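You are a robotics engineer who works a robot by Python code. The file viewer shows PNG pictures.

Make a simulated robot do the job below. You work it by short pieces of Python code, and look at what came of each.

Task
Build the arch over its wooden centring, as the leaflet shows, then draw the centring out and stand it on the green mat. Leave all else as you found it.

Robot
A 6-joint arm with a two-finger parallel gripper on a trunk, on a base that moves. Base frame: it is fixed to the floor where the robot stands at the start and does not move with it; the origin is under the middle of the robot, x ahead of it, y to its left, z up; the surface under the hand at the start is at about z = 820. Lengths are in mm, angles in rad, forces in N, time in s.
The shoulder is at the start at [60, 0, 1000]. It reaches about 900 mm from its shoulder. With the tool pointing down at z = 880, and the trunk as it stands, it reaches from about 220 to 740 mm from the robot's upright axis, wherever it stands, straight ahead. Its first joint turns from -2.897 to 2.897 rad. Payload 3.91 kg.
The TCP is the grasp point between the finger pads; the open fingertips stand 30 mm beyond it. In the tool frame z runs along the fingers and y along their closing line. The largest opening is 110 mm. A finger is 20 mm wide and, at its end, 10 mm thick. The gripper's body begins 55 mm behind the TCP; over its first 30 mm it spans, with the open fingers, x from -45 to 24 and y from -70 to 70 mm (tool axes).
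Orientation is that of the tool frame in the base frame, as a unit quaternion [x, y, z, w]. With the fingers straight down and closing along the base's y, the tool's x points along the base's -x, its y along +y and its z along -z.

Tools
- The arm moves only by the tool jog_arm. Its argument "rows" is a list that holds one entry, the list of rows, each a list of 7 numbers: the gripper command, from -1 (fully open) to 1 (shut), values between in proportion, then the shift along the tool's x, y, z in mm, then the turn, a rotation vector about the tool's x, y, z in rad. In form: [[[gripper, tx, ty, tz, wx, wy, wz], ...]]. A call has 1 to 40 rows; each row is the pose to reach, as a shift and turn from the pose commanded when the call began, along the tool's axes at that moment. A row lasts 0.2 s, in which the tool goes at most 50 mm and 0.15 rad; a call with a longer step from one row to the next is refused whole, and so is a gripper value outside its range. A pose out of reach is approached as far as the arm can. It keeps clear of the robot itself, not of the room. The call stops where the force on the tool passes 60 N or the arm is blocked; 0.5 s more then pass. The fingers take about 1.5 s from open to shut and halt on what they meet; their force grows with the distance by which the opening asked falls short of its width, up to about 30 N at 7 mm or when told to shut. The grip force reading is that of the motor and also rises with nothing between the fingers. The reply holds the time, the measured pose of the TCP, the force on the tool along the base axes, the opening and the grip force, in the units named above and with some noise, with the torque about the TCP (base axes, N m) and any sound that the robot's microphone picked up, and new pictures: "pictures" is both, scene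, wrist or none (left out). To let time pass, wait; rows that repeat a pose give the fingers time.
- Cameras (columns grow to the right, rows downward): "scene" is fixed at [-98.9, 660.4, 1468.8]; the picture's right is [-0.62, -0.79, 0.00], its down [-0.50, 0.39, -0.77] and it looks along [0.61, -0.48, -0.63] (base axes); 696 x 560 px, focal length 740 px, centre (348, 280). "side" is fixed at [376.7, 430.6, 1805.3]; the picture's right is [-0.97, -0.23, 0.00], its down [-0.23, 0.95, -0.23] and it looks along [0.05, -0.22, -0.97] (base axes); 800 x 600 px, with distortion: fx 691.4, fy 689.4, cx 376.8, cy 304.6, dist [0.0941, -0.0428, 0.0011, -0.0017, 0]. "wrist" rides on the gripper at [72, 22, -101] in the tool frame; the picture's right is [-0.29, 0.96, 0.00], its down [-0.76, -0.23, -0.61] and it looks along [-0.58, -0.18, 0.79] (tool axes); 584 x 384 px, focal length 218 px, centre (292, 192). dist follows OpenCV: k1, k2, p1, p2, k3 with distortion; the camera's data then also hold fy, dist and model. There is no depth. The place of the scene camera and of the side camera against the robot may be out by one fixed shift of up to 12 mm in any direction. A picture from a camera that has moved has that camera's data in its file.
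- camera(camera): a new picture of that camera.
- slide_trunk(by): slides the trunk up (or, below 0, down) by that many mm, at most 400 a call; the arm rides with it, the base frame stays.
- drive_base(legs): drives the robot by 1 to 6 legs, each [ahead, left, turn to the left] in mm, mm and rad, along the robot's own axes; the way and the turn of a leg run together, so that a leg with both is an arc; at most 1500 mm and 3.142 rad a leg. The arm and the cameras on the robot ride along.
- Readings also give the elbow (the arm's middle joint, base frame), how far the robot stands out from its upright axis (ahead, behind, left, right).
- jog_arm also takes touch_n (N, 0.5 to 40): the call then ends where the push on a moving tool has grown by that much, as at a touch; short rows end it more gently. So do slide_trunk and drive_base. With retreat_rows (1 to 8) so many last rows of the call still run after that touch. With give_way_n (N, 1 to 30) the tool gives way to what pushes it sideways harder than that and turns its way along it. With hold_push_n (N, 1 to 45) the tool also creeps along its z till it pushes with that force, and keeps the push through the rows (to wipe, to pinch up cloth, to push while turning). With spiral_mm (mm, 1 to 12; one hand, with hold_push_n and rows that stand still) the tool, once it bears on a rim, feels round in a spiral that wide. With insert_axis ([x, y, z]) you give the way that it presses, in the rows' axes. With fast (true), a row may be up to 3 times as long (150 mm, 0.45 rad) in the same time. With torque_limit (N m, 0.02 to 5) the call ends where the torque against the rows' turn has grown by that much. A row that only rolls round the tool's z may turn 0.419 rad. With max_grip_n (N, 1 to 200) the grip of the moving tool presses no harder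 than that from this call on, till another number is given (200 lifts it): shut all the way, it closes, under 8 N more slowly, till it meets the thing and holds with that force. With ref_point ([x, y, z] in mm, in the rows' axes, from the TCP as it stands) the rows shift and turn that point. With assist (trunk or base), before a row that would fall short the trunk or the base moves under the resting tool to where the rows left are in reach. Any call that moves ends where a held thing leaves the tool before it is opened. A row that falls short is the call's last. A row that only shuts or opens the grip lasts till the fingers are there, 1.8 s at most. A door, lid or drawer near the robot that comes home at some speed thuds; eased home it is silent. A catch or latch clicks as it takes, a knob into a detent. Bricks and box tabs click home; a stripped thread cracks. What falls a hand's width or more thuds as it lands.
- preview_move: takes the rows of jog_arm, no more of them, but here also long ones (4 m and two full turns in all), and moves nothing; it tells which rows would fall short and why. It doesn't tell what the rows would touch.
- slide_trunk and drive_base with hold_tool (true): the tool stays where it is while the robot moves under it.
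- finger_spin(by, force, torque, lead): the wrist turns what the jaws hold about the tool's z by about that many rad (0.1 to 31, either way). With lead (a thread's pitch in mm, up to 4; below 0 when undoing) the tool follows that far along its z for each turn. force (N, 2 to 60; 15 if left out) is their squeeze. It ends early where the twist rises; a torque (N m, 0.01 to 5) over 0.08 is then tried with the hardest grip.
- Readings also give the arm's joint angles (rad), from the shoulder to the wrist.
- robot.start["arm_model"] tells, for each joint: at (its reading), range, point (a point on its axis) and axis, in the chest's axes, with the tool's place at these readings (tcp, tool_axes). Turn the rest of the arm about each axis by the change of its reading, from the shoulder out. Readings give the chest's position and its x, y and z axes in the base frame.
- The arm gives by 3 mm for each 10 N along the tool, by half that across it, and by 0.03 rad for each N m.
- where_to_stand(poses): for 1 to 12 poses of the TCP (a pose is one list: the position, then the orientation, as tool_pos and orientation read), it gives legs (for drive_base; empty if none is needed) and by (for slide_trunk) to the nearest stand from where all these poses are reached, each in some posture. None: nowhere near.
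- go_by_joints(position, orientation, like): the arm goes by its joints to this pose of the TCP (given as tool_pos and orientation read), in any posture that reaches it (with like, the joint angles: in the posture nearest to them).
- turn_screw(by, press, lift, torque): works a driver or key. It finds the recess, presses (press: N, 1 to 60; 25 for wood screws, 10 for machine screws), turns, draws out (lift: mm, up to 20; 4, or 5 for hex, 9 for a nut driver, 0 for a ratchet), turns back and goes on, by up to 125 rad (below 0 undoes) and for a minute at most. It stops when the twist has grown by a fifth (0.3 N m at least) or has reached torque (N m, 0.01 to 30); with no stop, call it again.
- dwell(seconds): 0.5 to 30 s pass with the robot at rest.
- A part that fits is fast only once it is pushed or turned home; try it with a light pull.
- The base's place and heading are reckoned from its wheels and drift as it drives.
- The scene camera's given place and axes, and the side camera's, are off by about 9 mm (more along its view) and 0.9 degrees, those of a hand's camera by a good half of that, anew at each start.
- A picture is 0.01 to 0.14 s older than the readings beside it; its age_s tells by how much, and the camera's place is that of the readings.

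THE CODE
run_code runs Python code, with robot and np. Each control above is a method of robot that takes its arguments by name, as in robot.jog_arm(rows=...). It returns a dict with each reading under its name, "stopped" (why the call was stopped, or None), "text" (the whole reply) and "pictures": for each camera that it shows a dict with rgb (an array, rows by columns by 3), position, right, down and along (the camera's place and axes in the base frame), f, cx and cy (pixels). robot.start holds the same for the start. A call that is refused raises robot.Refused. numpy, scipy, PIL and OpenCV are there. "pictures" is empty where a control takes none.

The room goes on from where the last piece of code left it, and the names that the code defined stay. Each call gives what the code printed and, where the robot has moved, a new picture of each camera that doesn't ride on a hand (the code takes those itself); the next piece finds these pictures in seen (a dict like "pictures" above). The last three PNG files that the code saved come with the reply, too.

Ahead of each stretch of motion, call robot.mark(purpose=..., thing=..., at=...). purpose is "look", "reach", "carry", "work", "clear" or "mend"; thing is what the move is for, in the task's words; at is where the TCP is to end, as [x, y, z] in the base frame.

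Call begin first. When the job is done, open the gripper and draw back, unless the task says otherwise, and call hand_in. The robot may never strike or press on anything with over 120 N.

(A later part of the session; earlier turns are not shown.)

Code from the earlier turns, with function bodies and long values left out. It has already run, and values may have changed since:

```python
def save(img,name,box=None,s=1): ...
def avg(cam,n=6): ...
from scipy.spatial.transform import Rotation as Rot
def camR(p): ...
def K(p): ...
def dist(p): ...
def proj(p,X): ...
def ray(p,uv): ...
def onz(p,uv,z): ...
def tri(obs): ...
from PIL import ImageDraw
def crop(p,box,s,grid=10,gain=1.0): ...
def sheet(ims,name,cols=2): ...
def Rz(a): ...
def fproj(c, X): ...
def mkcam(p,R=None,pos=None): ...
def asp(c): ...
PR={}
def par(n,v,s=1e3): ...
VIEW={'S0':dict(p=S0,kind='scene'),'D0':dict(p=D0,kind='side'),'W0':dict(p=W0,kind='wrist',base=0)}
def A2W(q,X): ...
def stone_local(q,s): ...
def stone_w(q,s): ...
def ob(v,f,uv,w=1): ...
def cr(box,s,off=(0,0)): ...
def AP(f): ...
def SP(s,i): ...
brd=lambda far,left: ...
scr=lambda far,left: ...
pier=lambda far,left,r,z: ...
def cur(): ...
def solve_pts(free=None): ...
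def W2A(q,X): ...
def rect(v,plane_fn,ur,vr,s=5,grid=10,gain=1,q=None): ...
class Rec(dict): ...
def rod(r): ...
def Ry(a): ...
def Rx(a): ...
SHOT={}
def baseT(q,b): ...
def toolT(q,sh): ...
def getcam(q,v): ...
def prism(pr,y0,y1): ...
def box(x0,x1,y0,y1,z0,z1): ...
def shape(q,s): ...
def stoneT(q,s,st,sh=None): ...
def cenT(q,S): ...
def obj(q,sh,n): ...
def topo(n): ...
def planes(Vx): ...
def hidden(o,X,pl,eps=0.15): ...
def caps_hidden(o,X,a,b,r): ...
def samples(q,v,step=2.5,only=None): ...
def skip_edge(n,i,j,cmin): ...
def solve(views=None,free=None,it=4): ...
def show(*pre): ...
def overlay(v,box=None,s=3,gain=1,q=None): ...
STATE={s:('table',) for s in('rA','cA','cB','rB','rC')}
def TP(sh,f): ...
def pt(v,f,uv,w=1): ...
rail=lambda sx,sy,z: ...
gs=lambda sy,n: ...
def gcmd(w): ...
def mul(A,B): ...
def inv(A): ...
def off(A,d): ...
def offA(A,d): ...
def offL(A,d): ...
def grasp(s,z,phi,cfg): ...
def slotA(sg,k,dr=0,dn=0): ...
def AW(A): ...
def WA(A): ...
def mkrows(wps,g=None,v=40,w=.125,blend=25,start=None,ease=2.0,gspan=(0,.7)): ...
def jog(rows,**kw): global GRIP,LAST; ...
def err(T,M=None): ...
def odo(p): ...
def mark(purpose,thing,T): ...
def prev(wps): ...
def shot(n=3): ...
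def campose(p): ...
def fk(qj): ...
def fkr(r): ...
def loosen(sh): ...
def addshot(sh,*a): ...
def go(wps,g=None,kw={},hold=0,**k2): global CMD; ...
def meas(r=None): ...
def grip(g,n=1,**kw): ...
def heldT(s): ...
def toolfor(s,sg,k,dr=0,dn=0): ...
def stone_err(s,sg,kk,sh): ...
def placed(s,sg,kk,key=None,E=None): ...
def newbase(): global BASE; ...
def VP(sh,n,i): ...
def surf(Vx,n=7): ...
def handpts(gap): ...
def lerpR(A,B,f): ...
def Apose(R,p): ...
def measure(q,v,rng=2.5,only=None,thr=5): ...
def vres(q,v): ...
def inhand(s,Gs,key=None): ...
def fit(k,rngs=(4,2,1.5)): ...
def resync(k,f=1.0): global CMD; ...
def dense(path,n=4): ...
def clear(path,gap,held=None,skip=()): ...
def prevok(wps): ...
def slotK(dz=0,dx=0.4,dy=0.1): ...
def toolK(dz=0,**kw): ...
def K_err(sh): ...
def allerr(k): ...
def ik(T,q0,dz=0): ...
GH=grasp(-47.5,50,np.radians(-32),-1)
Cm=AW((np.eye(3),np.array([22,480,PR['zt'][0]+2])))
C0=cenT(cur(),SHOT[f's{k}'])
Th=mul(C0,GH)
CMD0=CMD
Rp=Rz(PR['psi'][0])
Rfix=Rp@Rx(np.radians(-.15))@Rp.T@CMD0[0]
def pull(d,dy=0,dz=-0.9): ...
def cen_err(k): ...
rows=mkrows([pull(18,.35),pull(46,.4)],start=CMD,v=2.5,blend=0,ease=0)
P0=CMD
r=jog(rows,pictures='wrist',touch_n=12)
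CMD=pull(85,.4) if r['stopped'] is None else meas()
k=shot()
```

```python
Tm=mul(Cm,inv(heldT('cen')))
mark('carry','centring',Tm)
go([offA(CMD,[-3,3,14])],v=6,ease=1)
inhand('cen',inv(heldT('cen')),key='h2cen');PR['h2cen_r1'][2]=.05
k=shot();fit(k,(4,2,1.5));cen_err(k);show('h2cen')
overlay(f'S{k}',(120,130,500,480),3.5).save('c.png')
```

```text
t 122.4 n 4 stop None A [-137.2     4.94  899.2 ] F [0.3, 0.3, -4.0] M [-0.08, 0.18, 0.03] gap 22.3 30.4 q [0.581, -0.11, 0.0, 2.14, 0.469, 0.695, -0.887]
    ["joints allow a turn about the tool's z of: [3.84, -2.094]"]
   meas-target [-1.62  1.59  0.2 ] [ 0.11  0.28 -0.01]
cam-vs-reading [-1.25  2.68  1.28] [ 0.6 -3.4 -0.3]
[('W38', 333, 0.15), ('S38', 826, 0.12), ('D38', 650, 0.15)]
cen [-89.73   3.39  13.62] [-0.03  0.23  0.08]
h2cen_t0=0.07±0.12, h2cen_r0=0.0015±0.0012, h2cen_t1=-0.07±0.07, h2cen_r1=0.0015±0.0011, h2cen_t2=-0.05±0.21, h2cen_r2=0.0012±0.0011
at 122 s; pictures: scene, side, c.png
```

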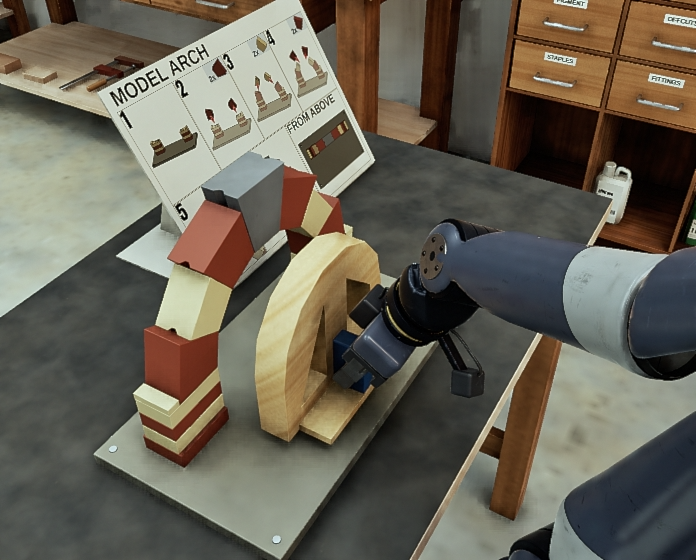

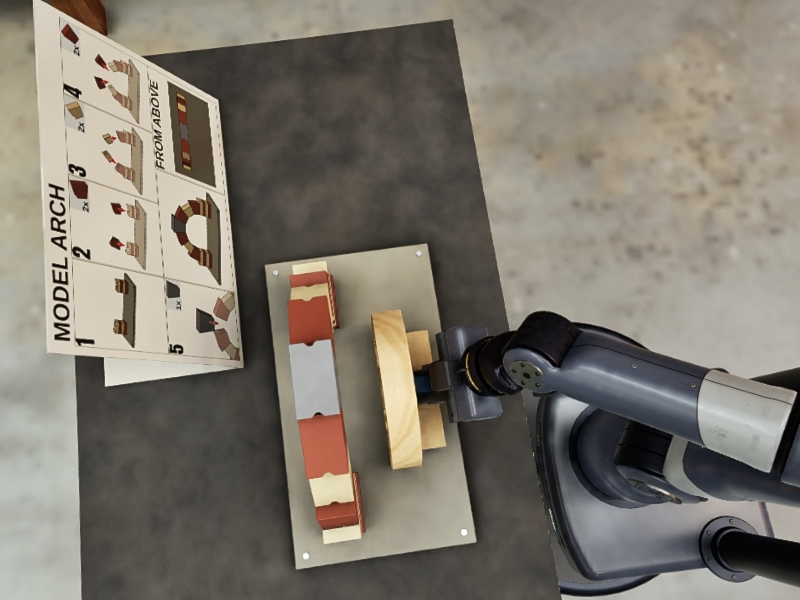

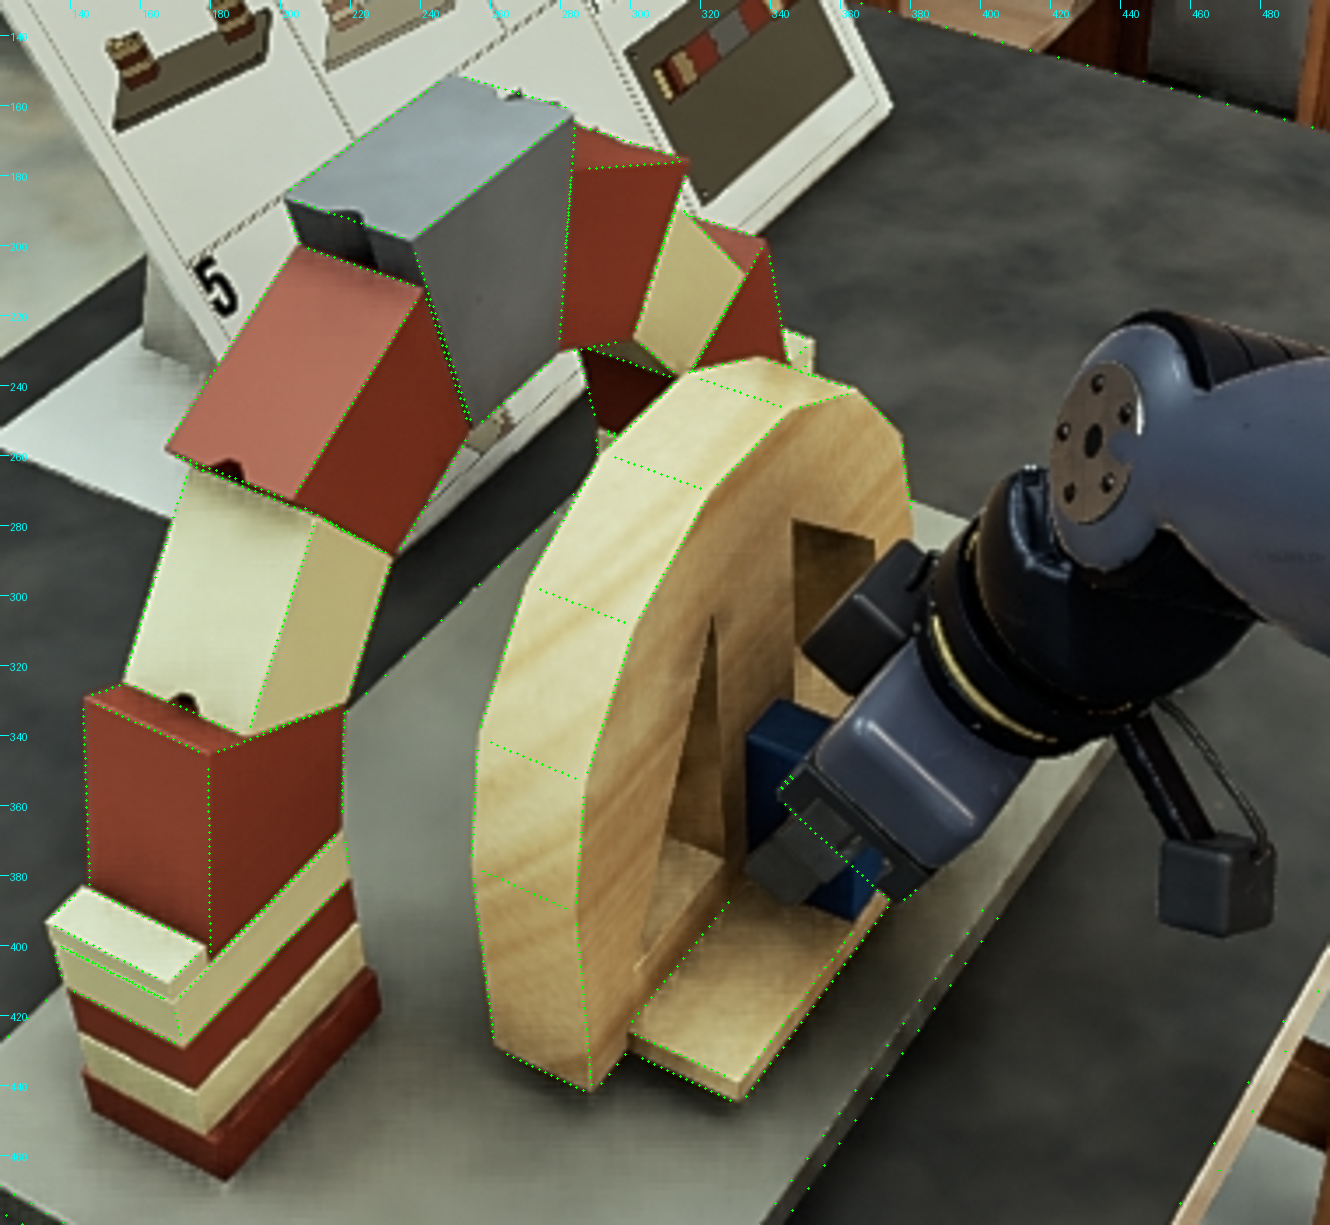

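```python
def toolC(x,y,z): return mul(AW((np.eye(3),np.array([x,y,z],float))),inv(heldT('cen')))
zb,zt=PR['zb'][0],PR['zt'][0]
wps=[toolC(-90,60,zb+24),toolC(-88,330,zb+24),toolC(22,480,zt+36),toolC(22,480,zt+13)]
rows=mkrows(wps,start=CMD,v=32,blend=35,ease=3)
txt=robot.preview_move(rows=[rows])['text'];print(txt);assert 'every row' in txt
go(wps,v=32,blend=35,ease=3)
k=shot();fit(k,(4,2,1.5));cen_err(k)
q=cur();cw=getcam(q,f'W{k}')
im=overlay(f'W{k}',s=2.5,gain=1.2);d=ImageDraw.Draw(im)
for X in surf(box(-100,120,360.5,599.5,zt+2,zt+2.01)):
    Xw=A2W(q,X)
    if ((Xw-cw['pos'])@cw['R'][2])[0]>20: x,y=fproj(cw,Xw)[0]*2.5;d.ellipse([x-1,y-1,x+1,y+1],fill=(255,0,255))
im.save('a.png')
```

```text
every row is in reach
t 127.1 n 20 stop None A [-27.33 479.57 882.28] F [-0.7, 0.4, -4.0] M [-0.05, 0.2, 0.0] gap 22.3 30.5 q [-0.888, 0.543, 0.0, 1.435, -0.555, 0.874, 1.183]
    ["joints allow a turn about the tool's z of: [1.745, -4.189]"]
   meas-target [-2.36 -0.41 -0.29] [-0.07  0.25  0.09]
cam-vs-reading [ 0.01 -0.17  0.1 ] [-0.6 -2.9  2.3]
[('W39', 288, 0.13), ('S39', 489, 0.13), ('D39', 495, 0.14)]
cen [ 19.48 479.55  -2.63] [-0.06  0.34  0.12]
at 127 s; pictures: scene, side, a.png
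```

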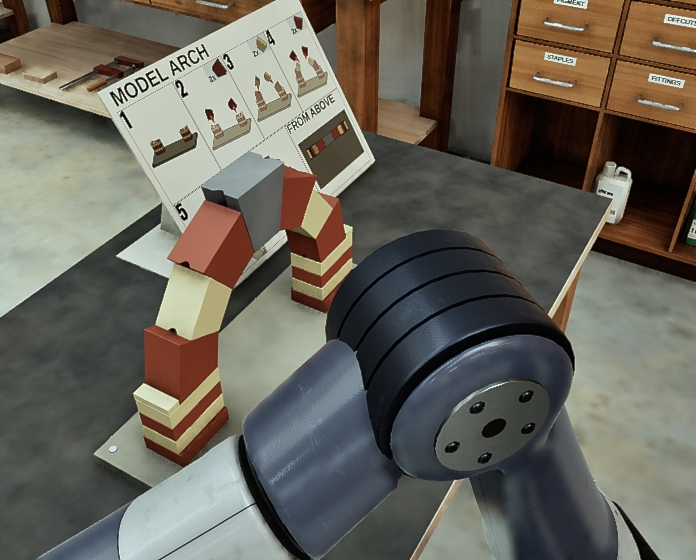

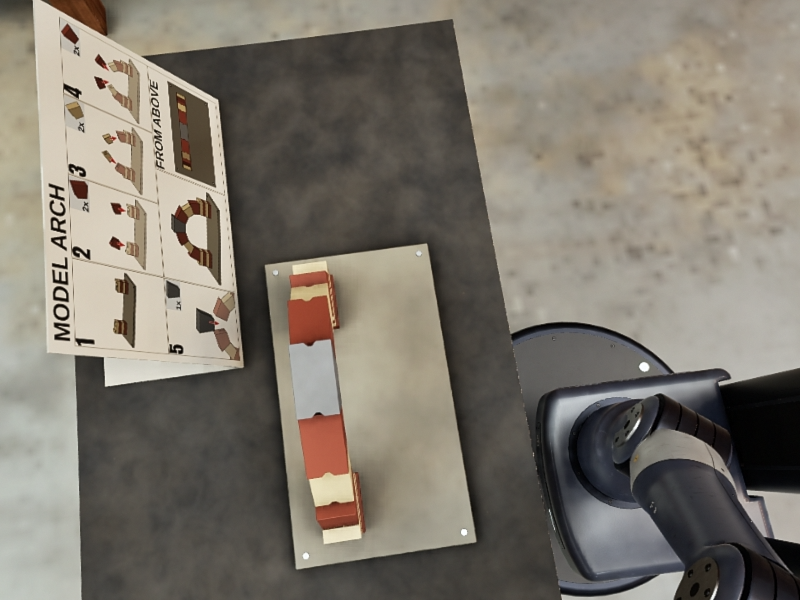

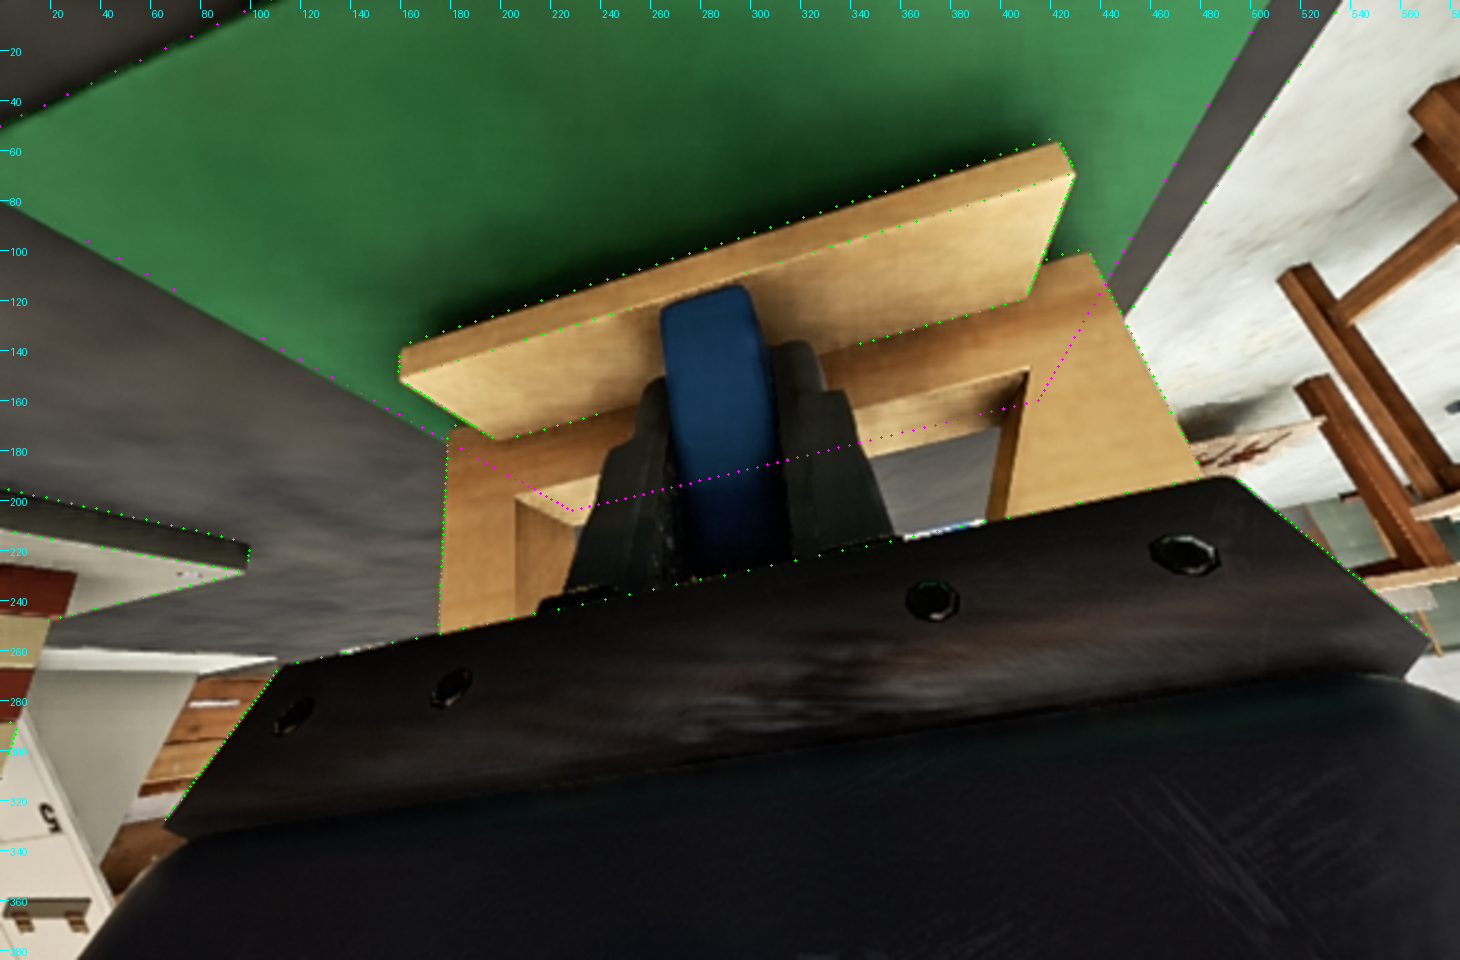

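```python
r=go([toolC(22,480,zt+0.3)],v=2.5,ease=1,hold=2,kw=dict(touch_n=7))
```

```text
t 129.1 n 9 stop None A [-26.11 480.09 872.09] F [-1.7, 1.8, 0.1] M [-0.07, -0.11, 0.12] gap 22.3 30.1 q [-0.89, 0.557, 0.0, 1.449, -0.574, 0.846, 1.21]
    ['mean force: [-0.66, 1.03, 0.7]', "joints allow a turn about the tool's z of: [1.745, -4.189]"]
   meas-target [-1.12  0.12  2.16] [-0.04  0.05  0.07]
at 129 s; pictures: scene, side
```

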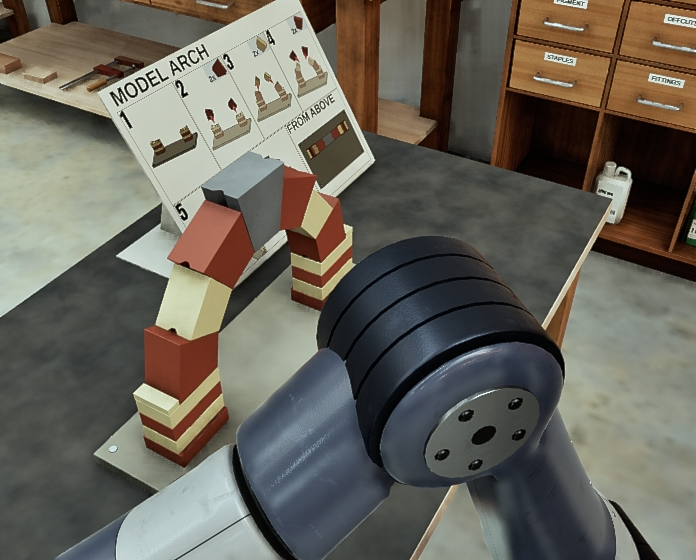

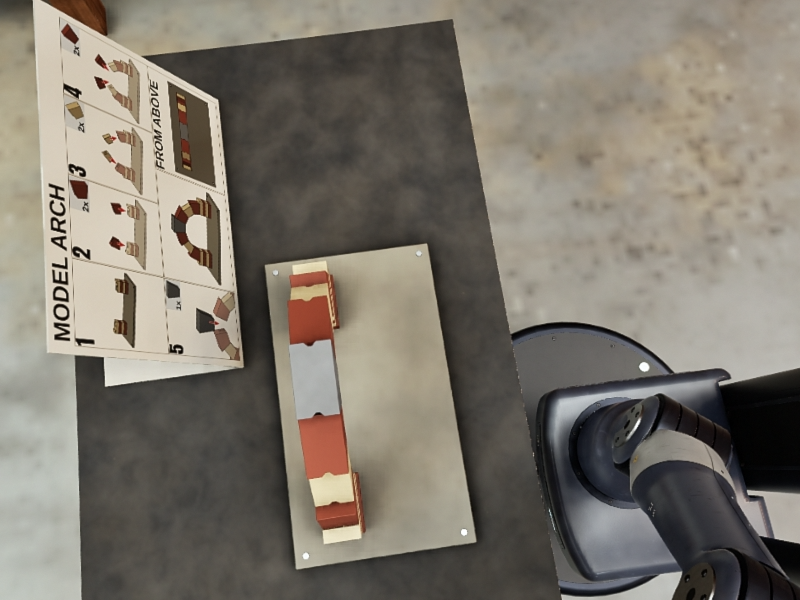

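```python
wps=[offL(CMD,[0,0,-70]),offA(offL(CMD,[0,0,-170]),[-25,0,0])]
assert prevok(wps)
mark('clear','centring',wps[-1])
grip(gcmd(50))
go(wps,g=-1.0,v=32,gspan=(0,.8))
placed('cen',0,0,key='mcen',E=(np.eye(3),np.array([21,480,zt+2.])))
for s in('rD','rC','cA','cB','K','rA','rB'): placed(s,0,0,key='x'+s,E=WA(stoneT(cur(),s,STATE[s])))
k=shot();fit(k,(4,2,1.5));cen_err(k);K_err(f's{k}');allerr(k)
crop(VIEW[f'W{k}']['p'],(0,0,584,384),2.5,grid=0,gain=1.2).save('b.png')
print(np.abs(VIEW[f'D{k}']['p']['rgb'][255:550,280:365]-VIEW['D39']['p']['rgb'][255:550,280:365]).mean())
```

```text
every row is in reach
t 130.8 n 1 stop None A [-25.95 479.93 872.4 ] F [0.3, 0.0, 0.1] M [-0.01, 0.01, 0.01] gap 49.8 0.1 q [-0.89, 0.557, 0.0, 1.447, -0.574, 0.848, 1.208]
    ['mean force: [0.09, -0.42, -0.63]', "joints allow a turn about the tool's z of: [1.745, -4.189]"]
t 132.8 n 8 stop None A [-139.72  481.04 1015.1 ] F [-0.2, -0.2, 0.4] M [-0.02, -0.02, 0.02] gap 109.8 0.1 q [-1.112, 0.267, 0.0, 1.395, -0.513, 1.257, 1.21]
    ["joints allow a turn about the tool's z of: [1.745, -4.189]"]
   meas-target [0.14 1.07 0.87] [-0.19  0.37  0.22]
cam-vs-reading [-0.1   0.03  0.8 ] [-2.7 -1.5  2.4]
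[('W40', 552, 0.15), ('S40', 562, 0.13), ('D40', 497, 0.14)]
cen [ 20.39 479.76 -12.62] [-0.09 -0.61  0.09]
K pos err [-0.85 -0.14  0.39] rot [-0.21  0.04 -0.25]
rB in slot frame: radial,lateral,normal [-0.29 -0.54  1.43] at rib [-0.29 -0.52  1.18] rot deg [-0.3   0.71  0.06]
cA in slot frame: radial,lateral,normal [-0.08 -0.59  0.29] at rib [-0.09 -0.52  0.53] rot deg [ 0.   -0.71  0.2 ]
rD in slot frame: radial,lateral,normal [-0.39  0.08  0.15] at rib [-0.39  0.02  0.25] rot deg [-0.07 -0.28 -0.17]
rC in slot frame: radial,lateral,normal [-0.28  0.46 -0.03] at rib [-0.28  0.3   0.01] rot deg [ 0.22 -0.12 -0.45]
cB in slot frame: radial,lateral,normal [ 0.09 -0.42  0.73] at rib [ 0.09 -0.41  0.82] rot deg [-0.35 -0.26  0.02]
rA in slot frame: radial,lateral,normal [1.27 0.18 0.29] at rib [1.27 0.22 0.48] rot deg [ 0.17 -0.54  0.12]
1.05067021158746
at 133 s; pictures: scene, side, b.png
```

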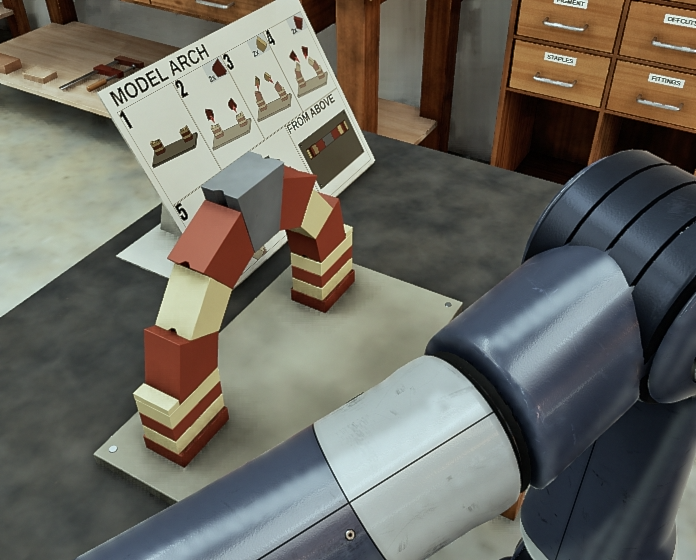

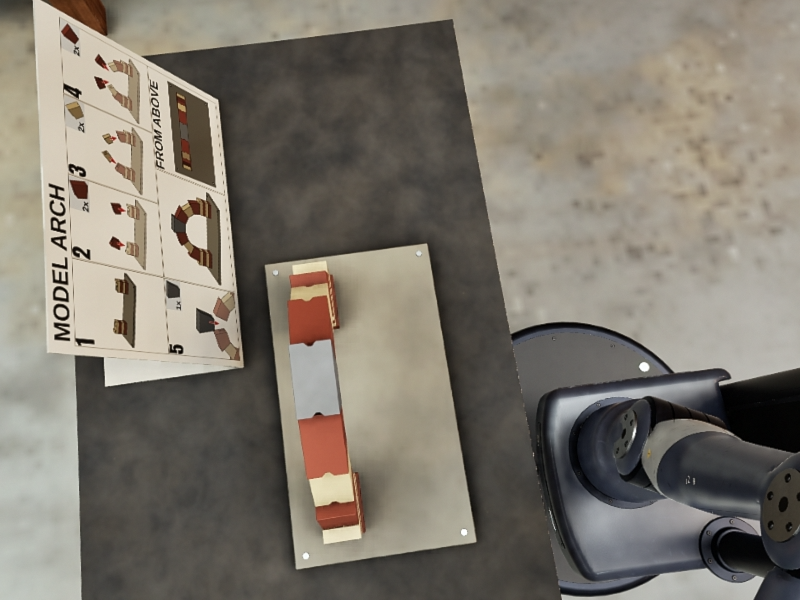

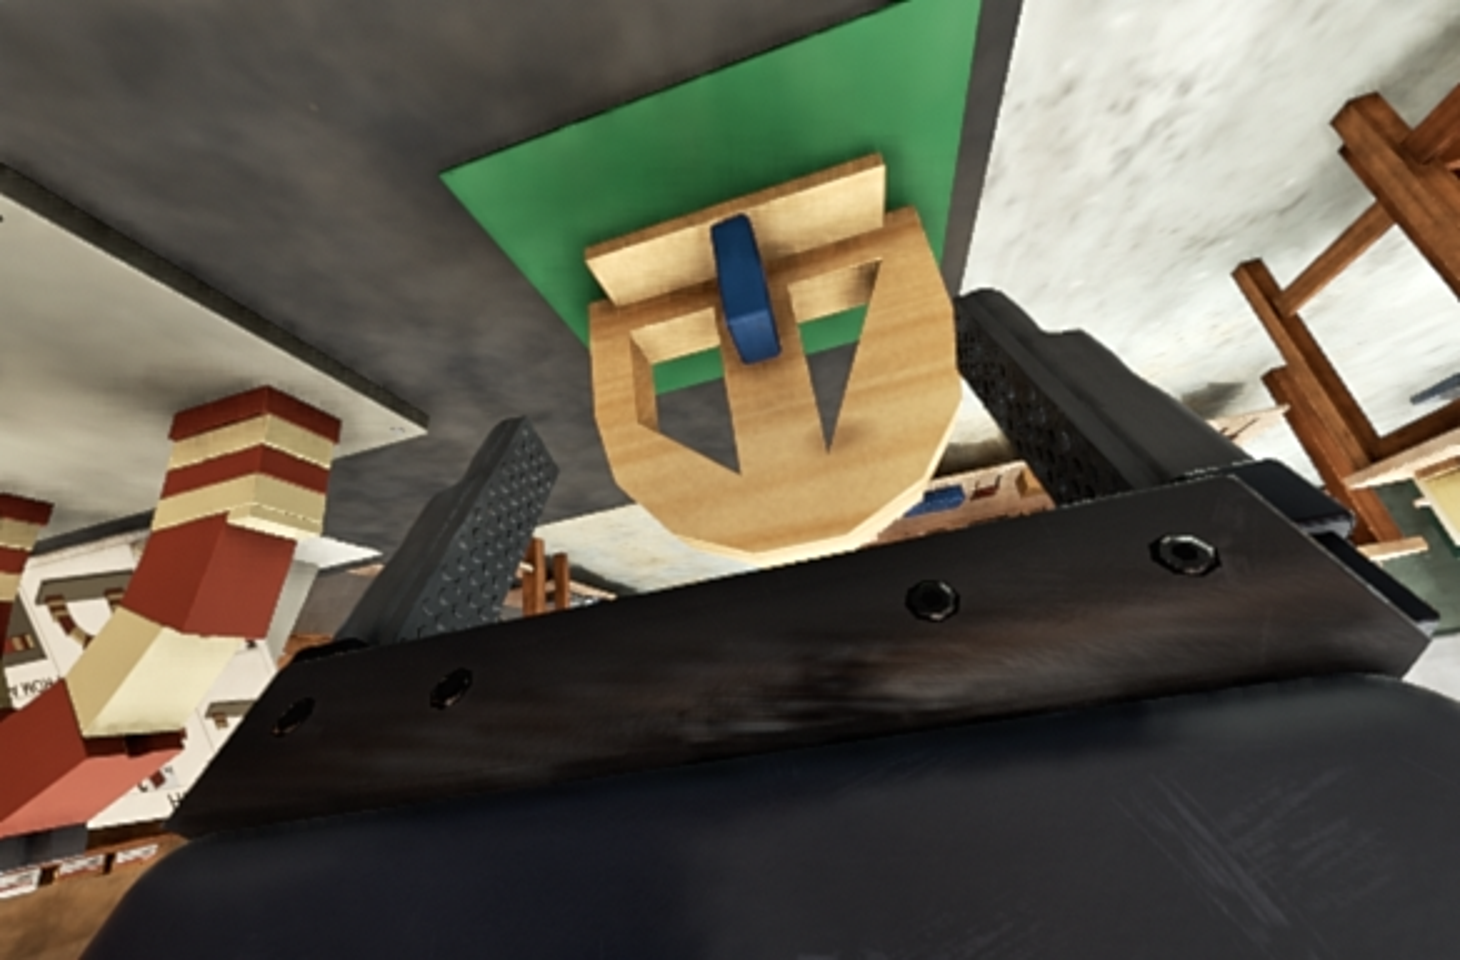

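Request:
hand_in()

```text
Handed in.
```

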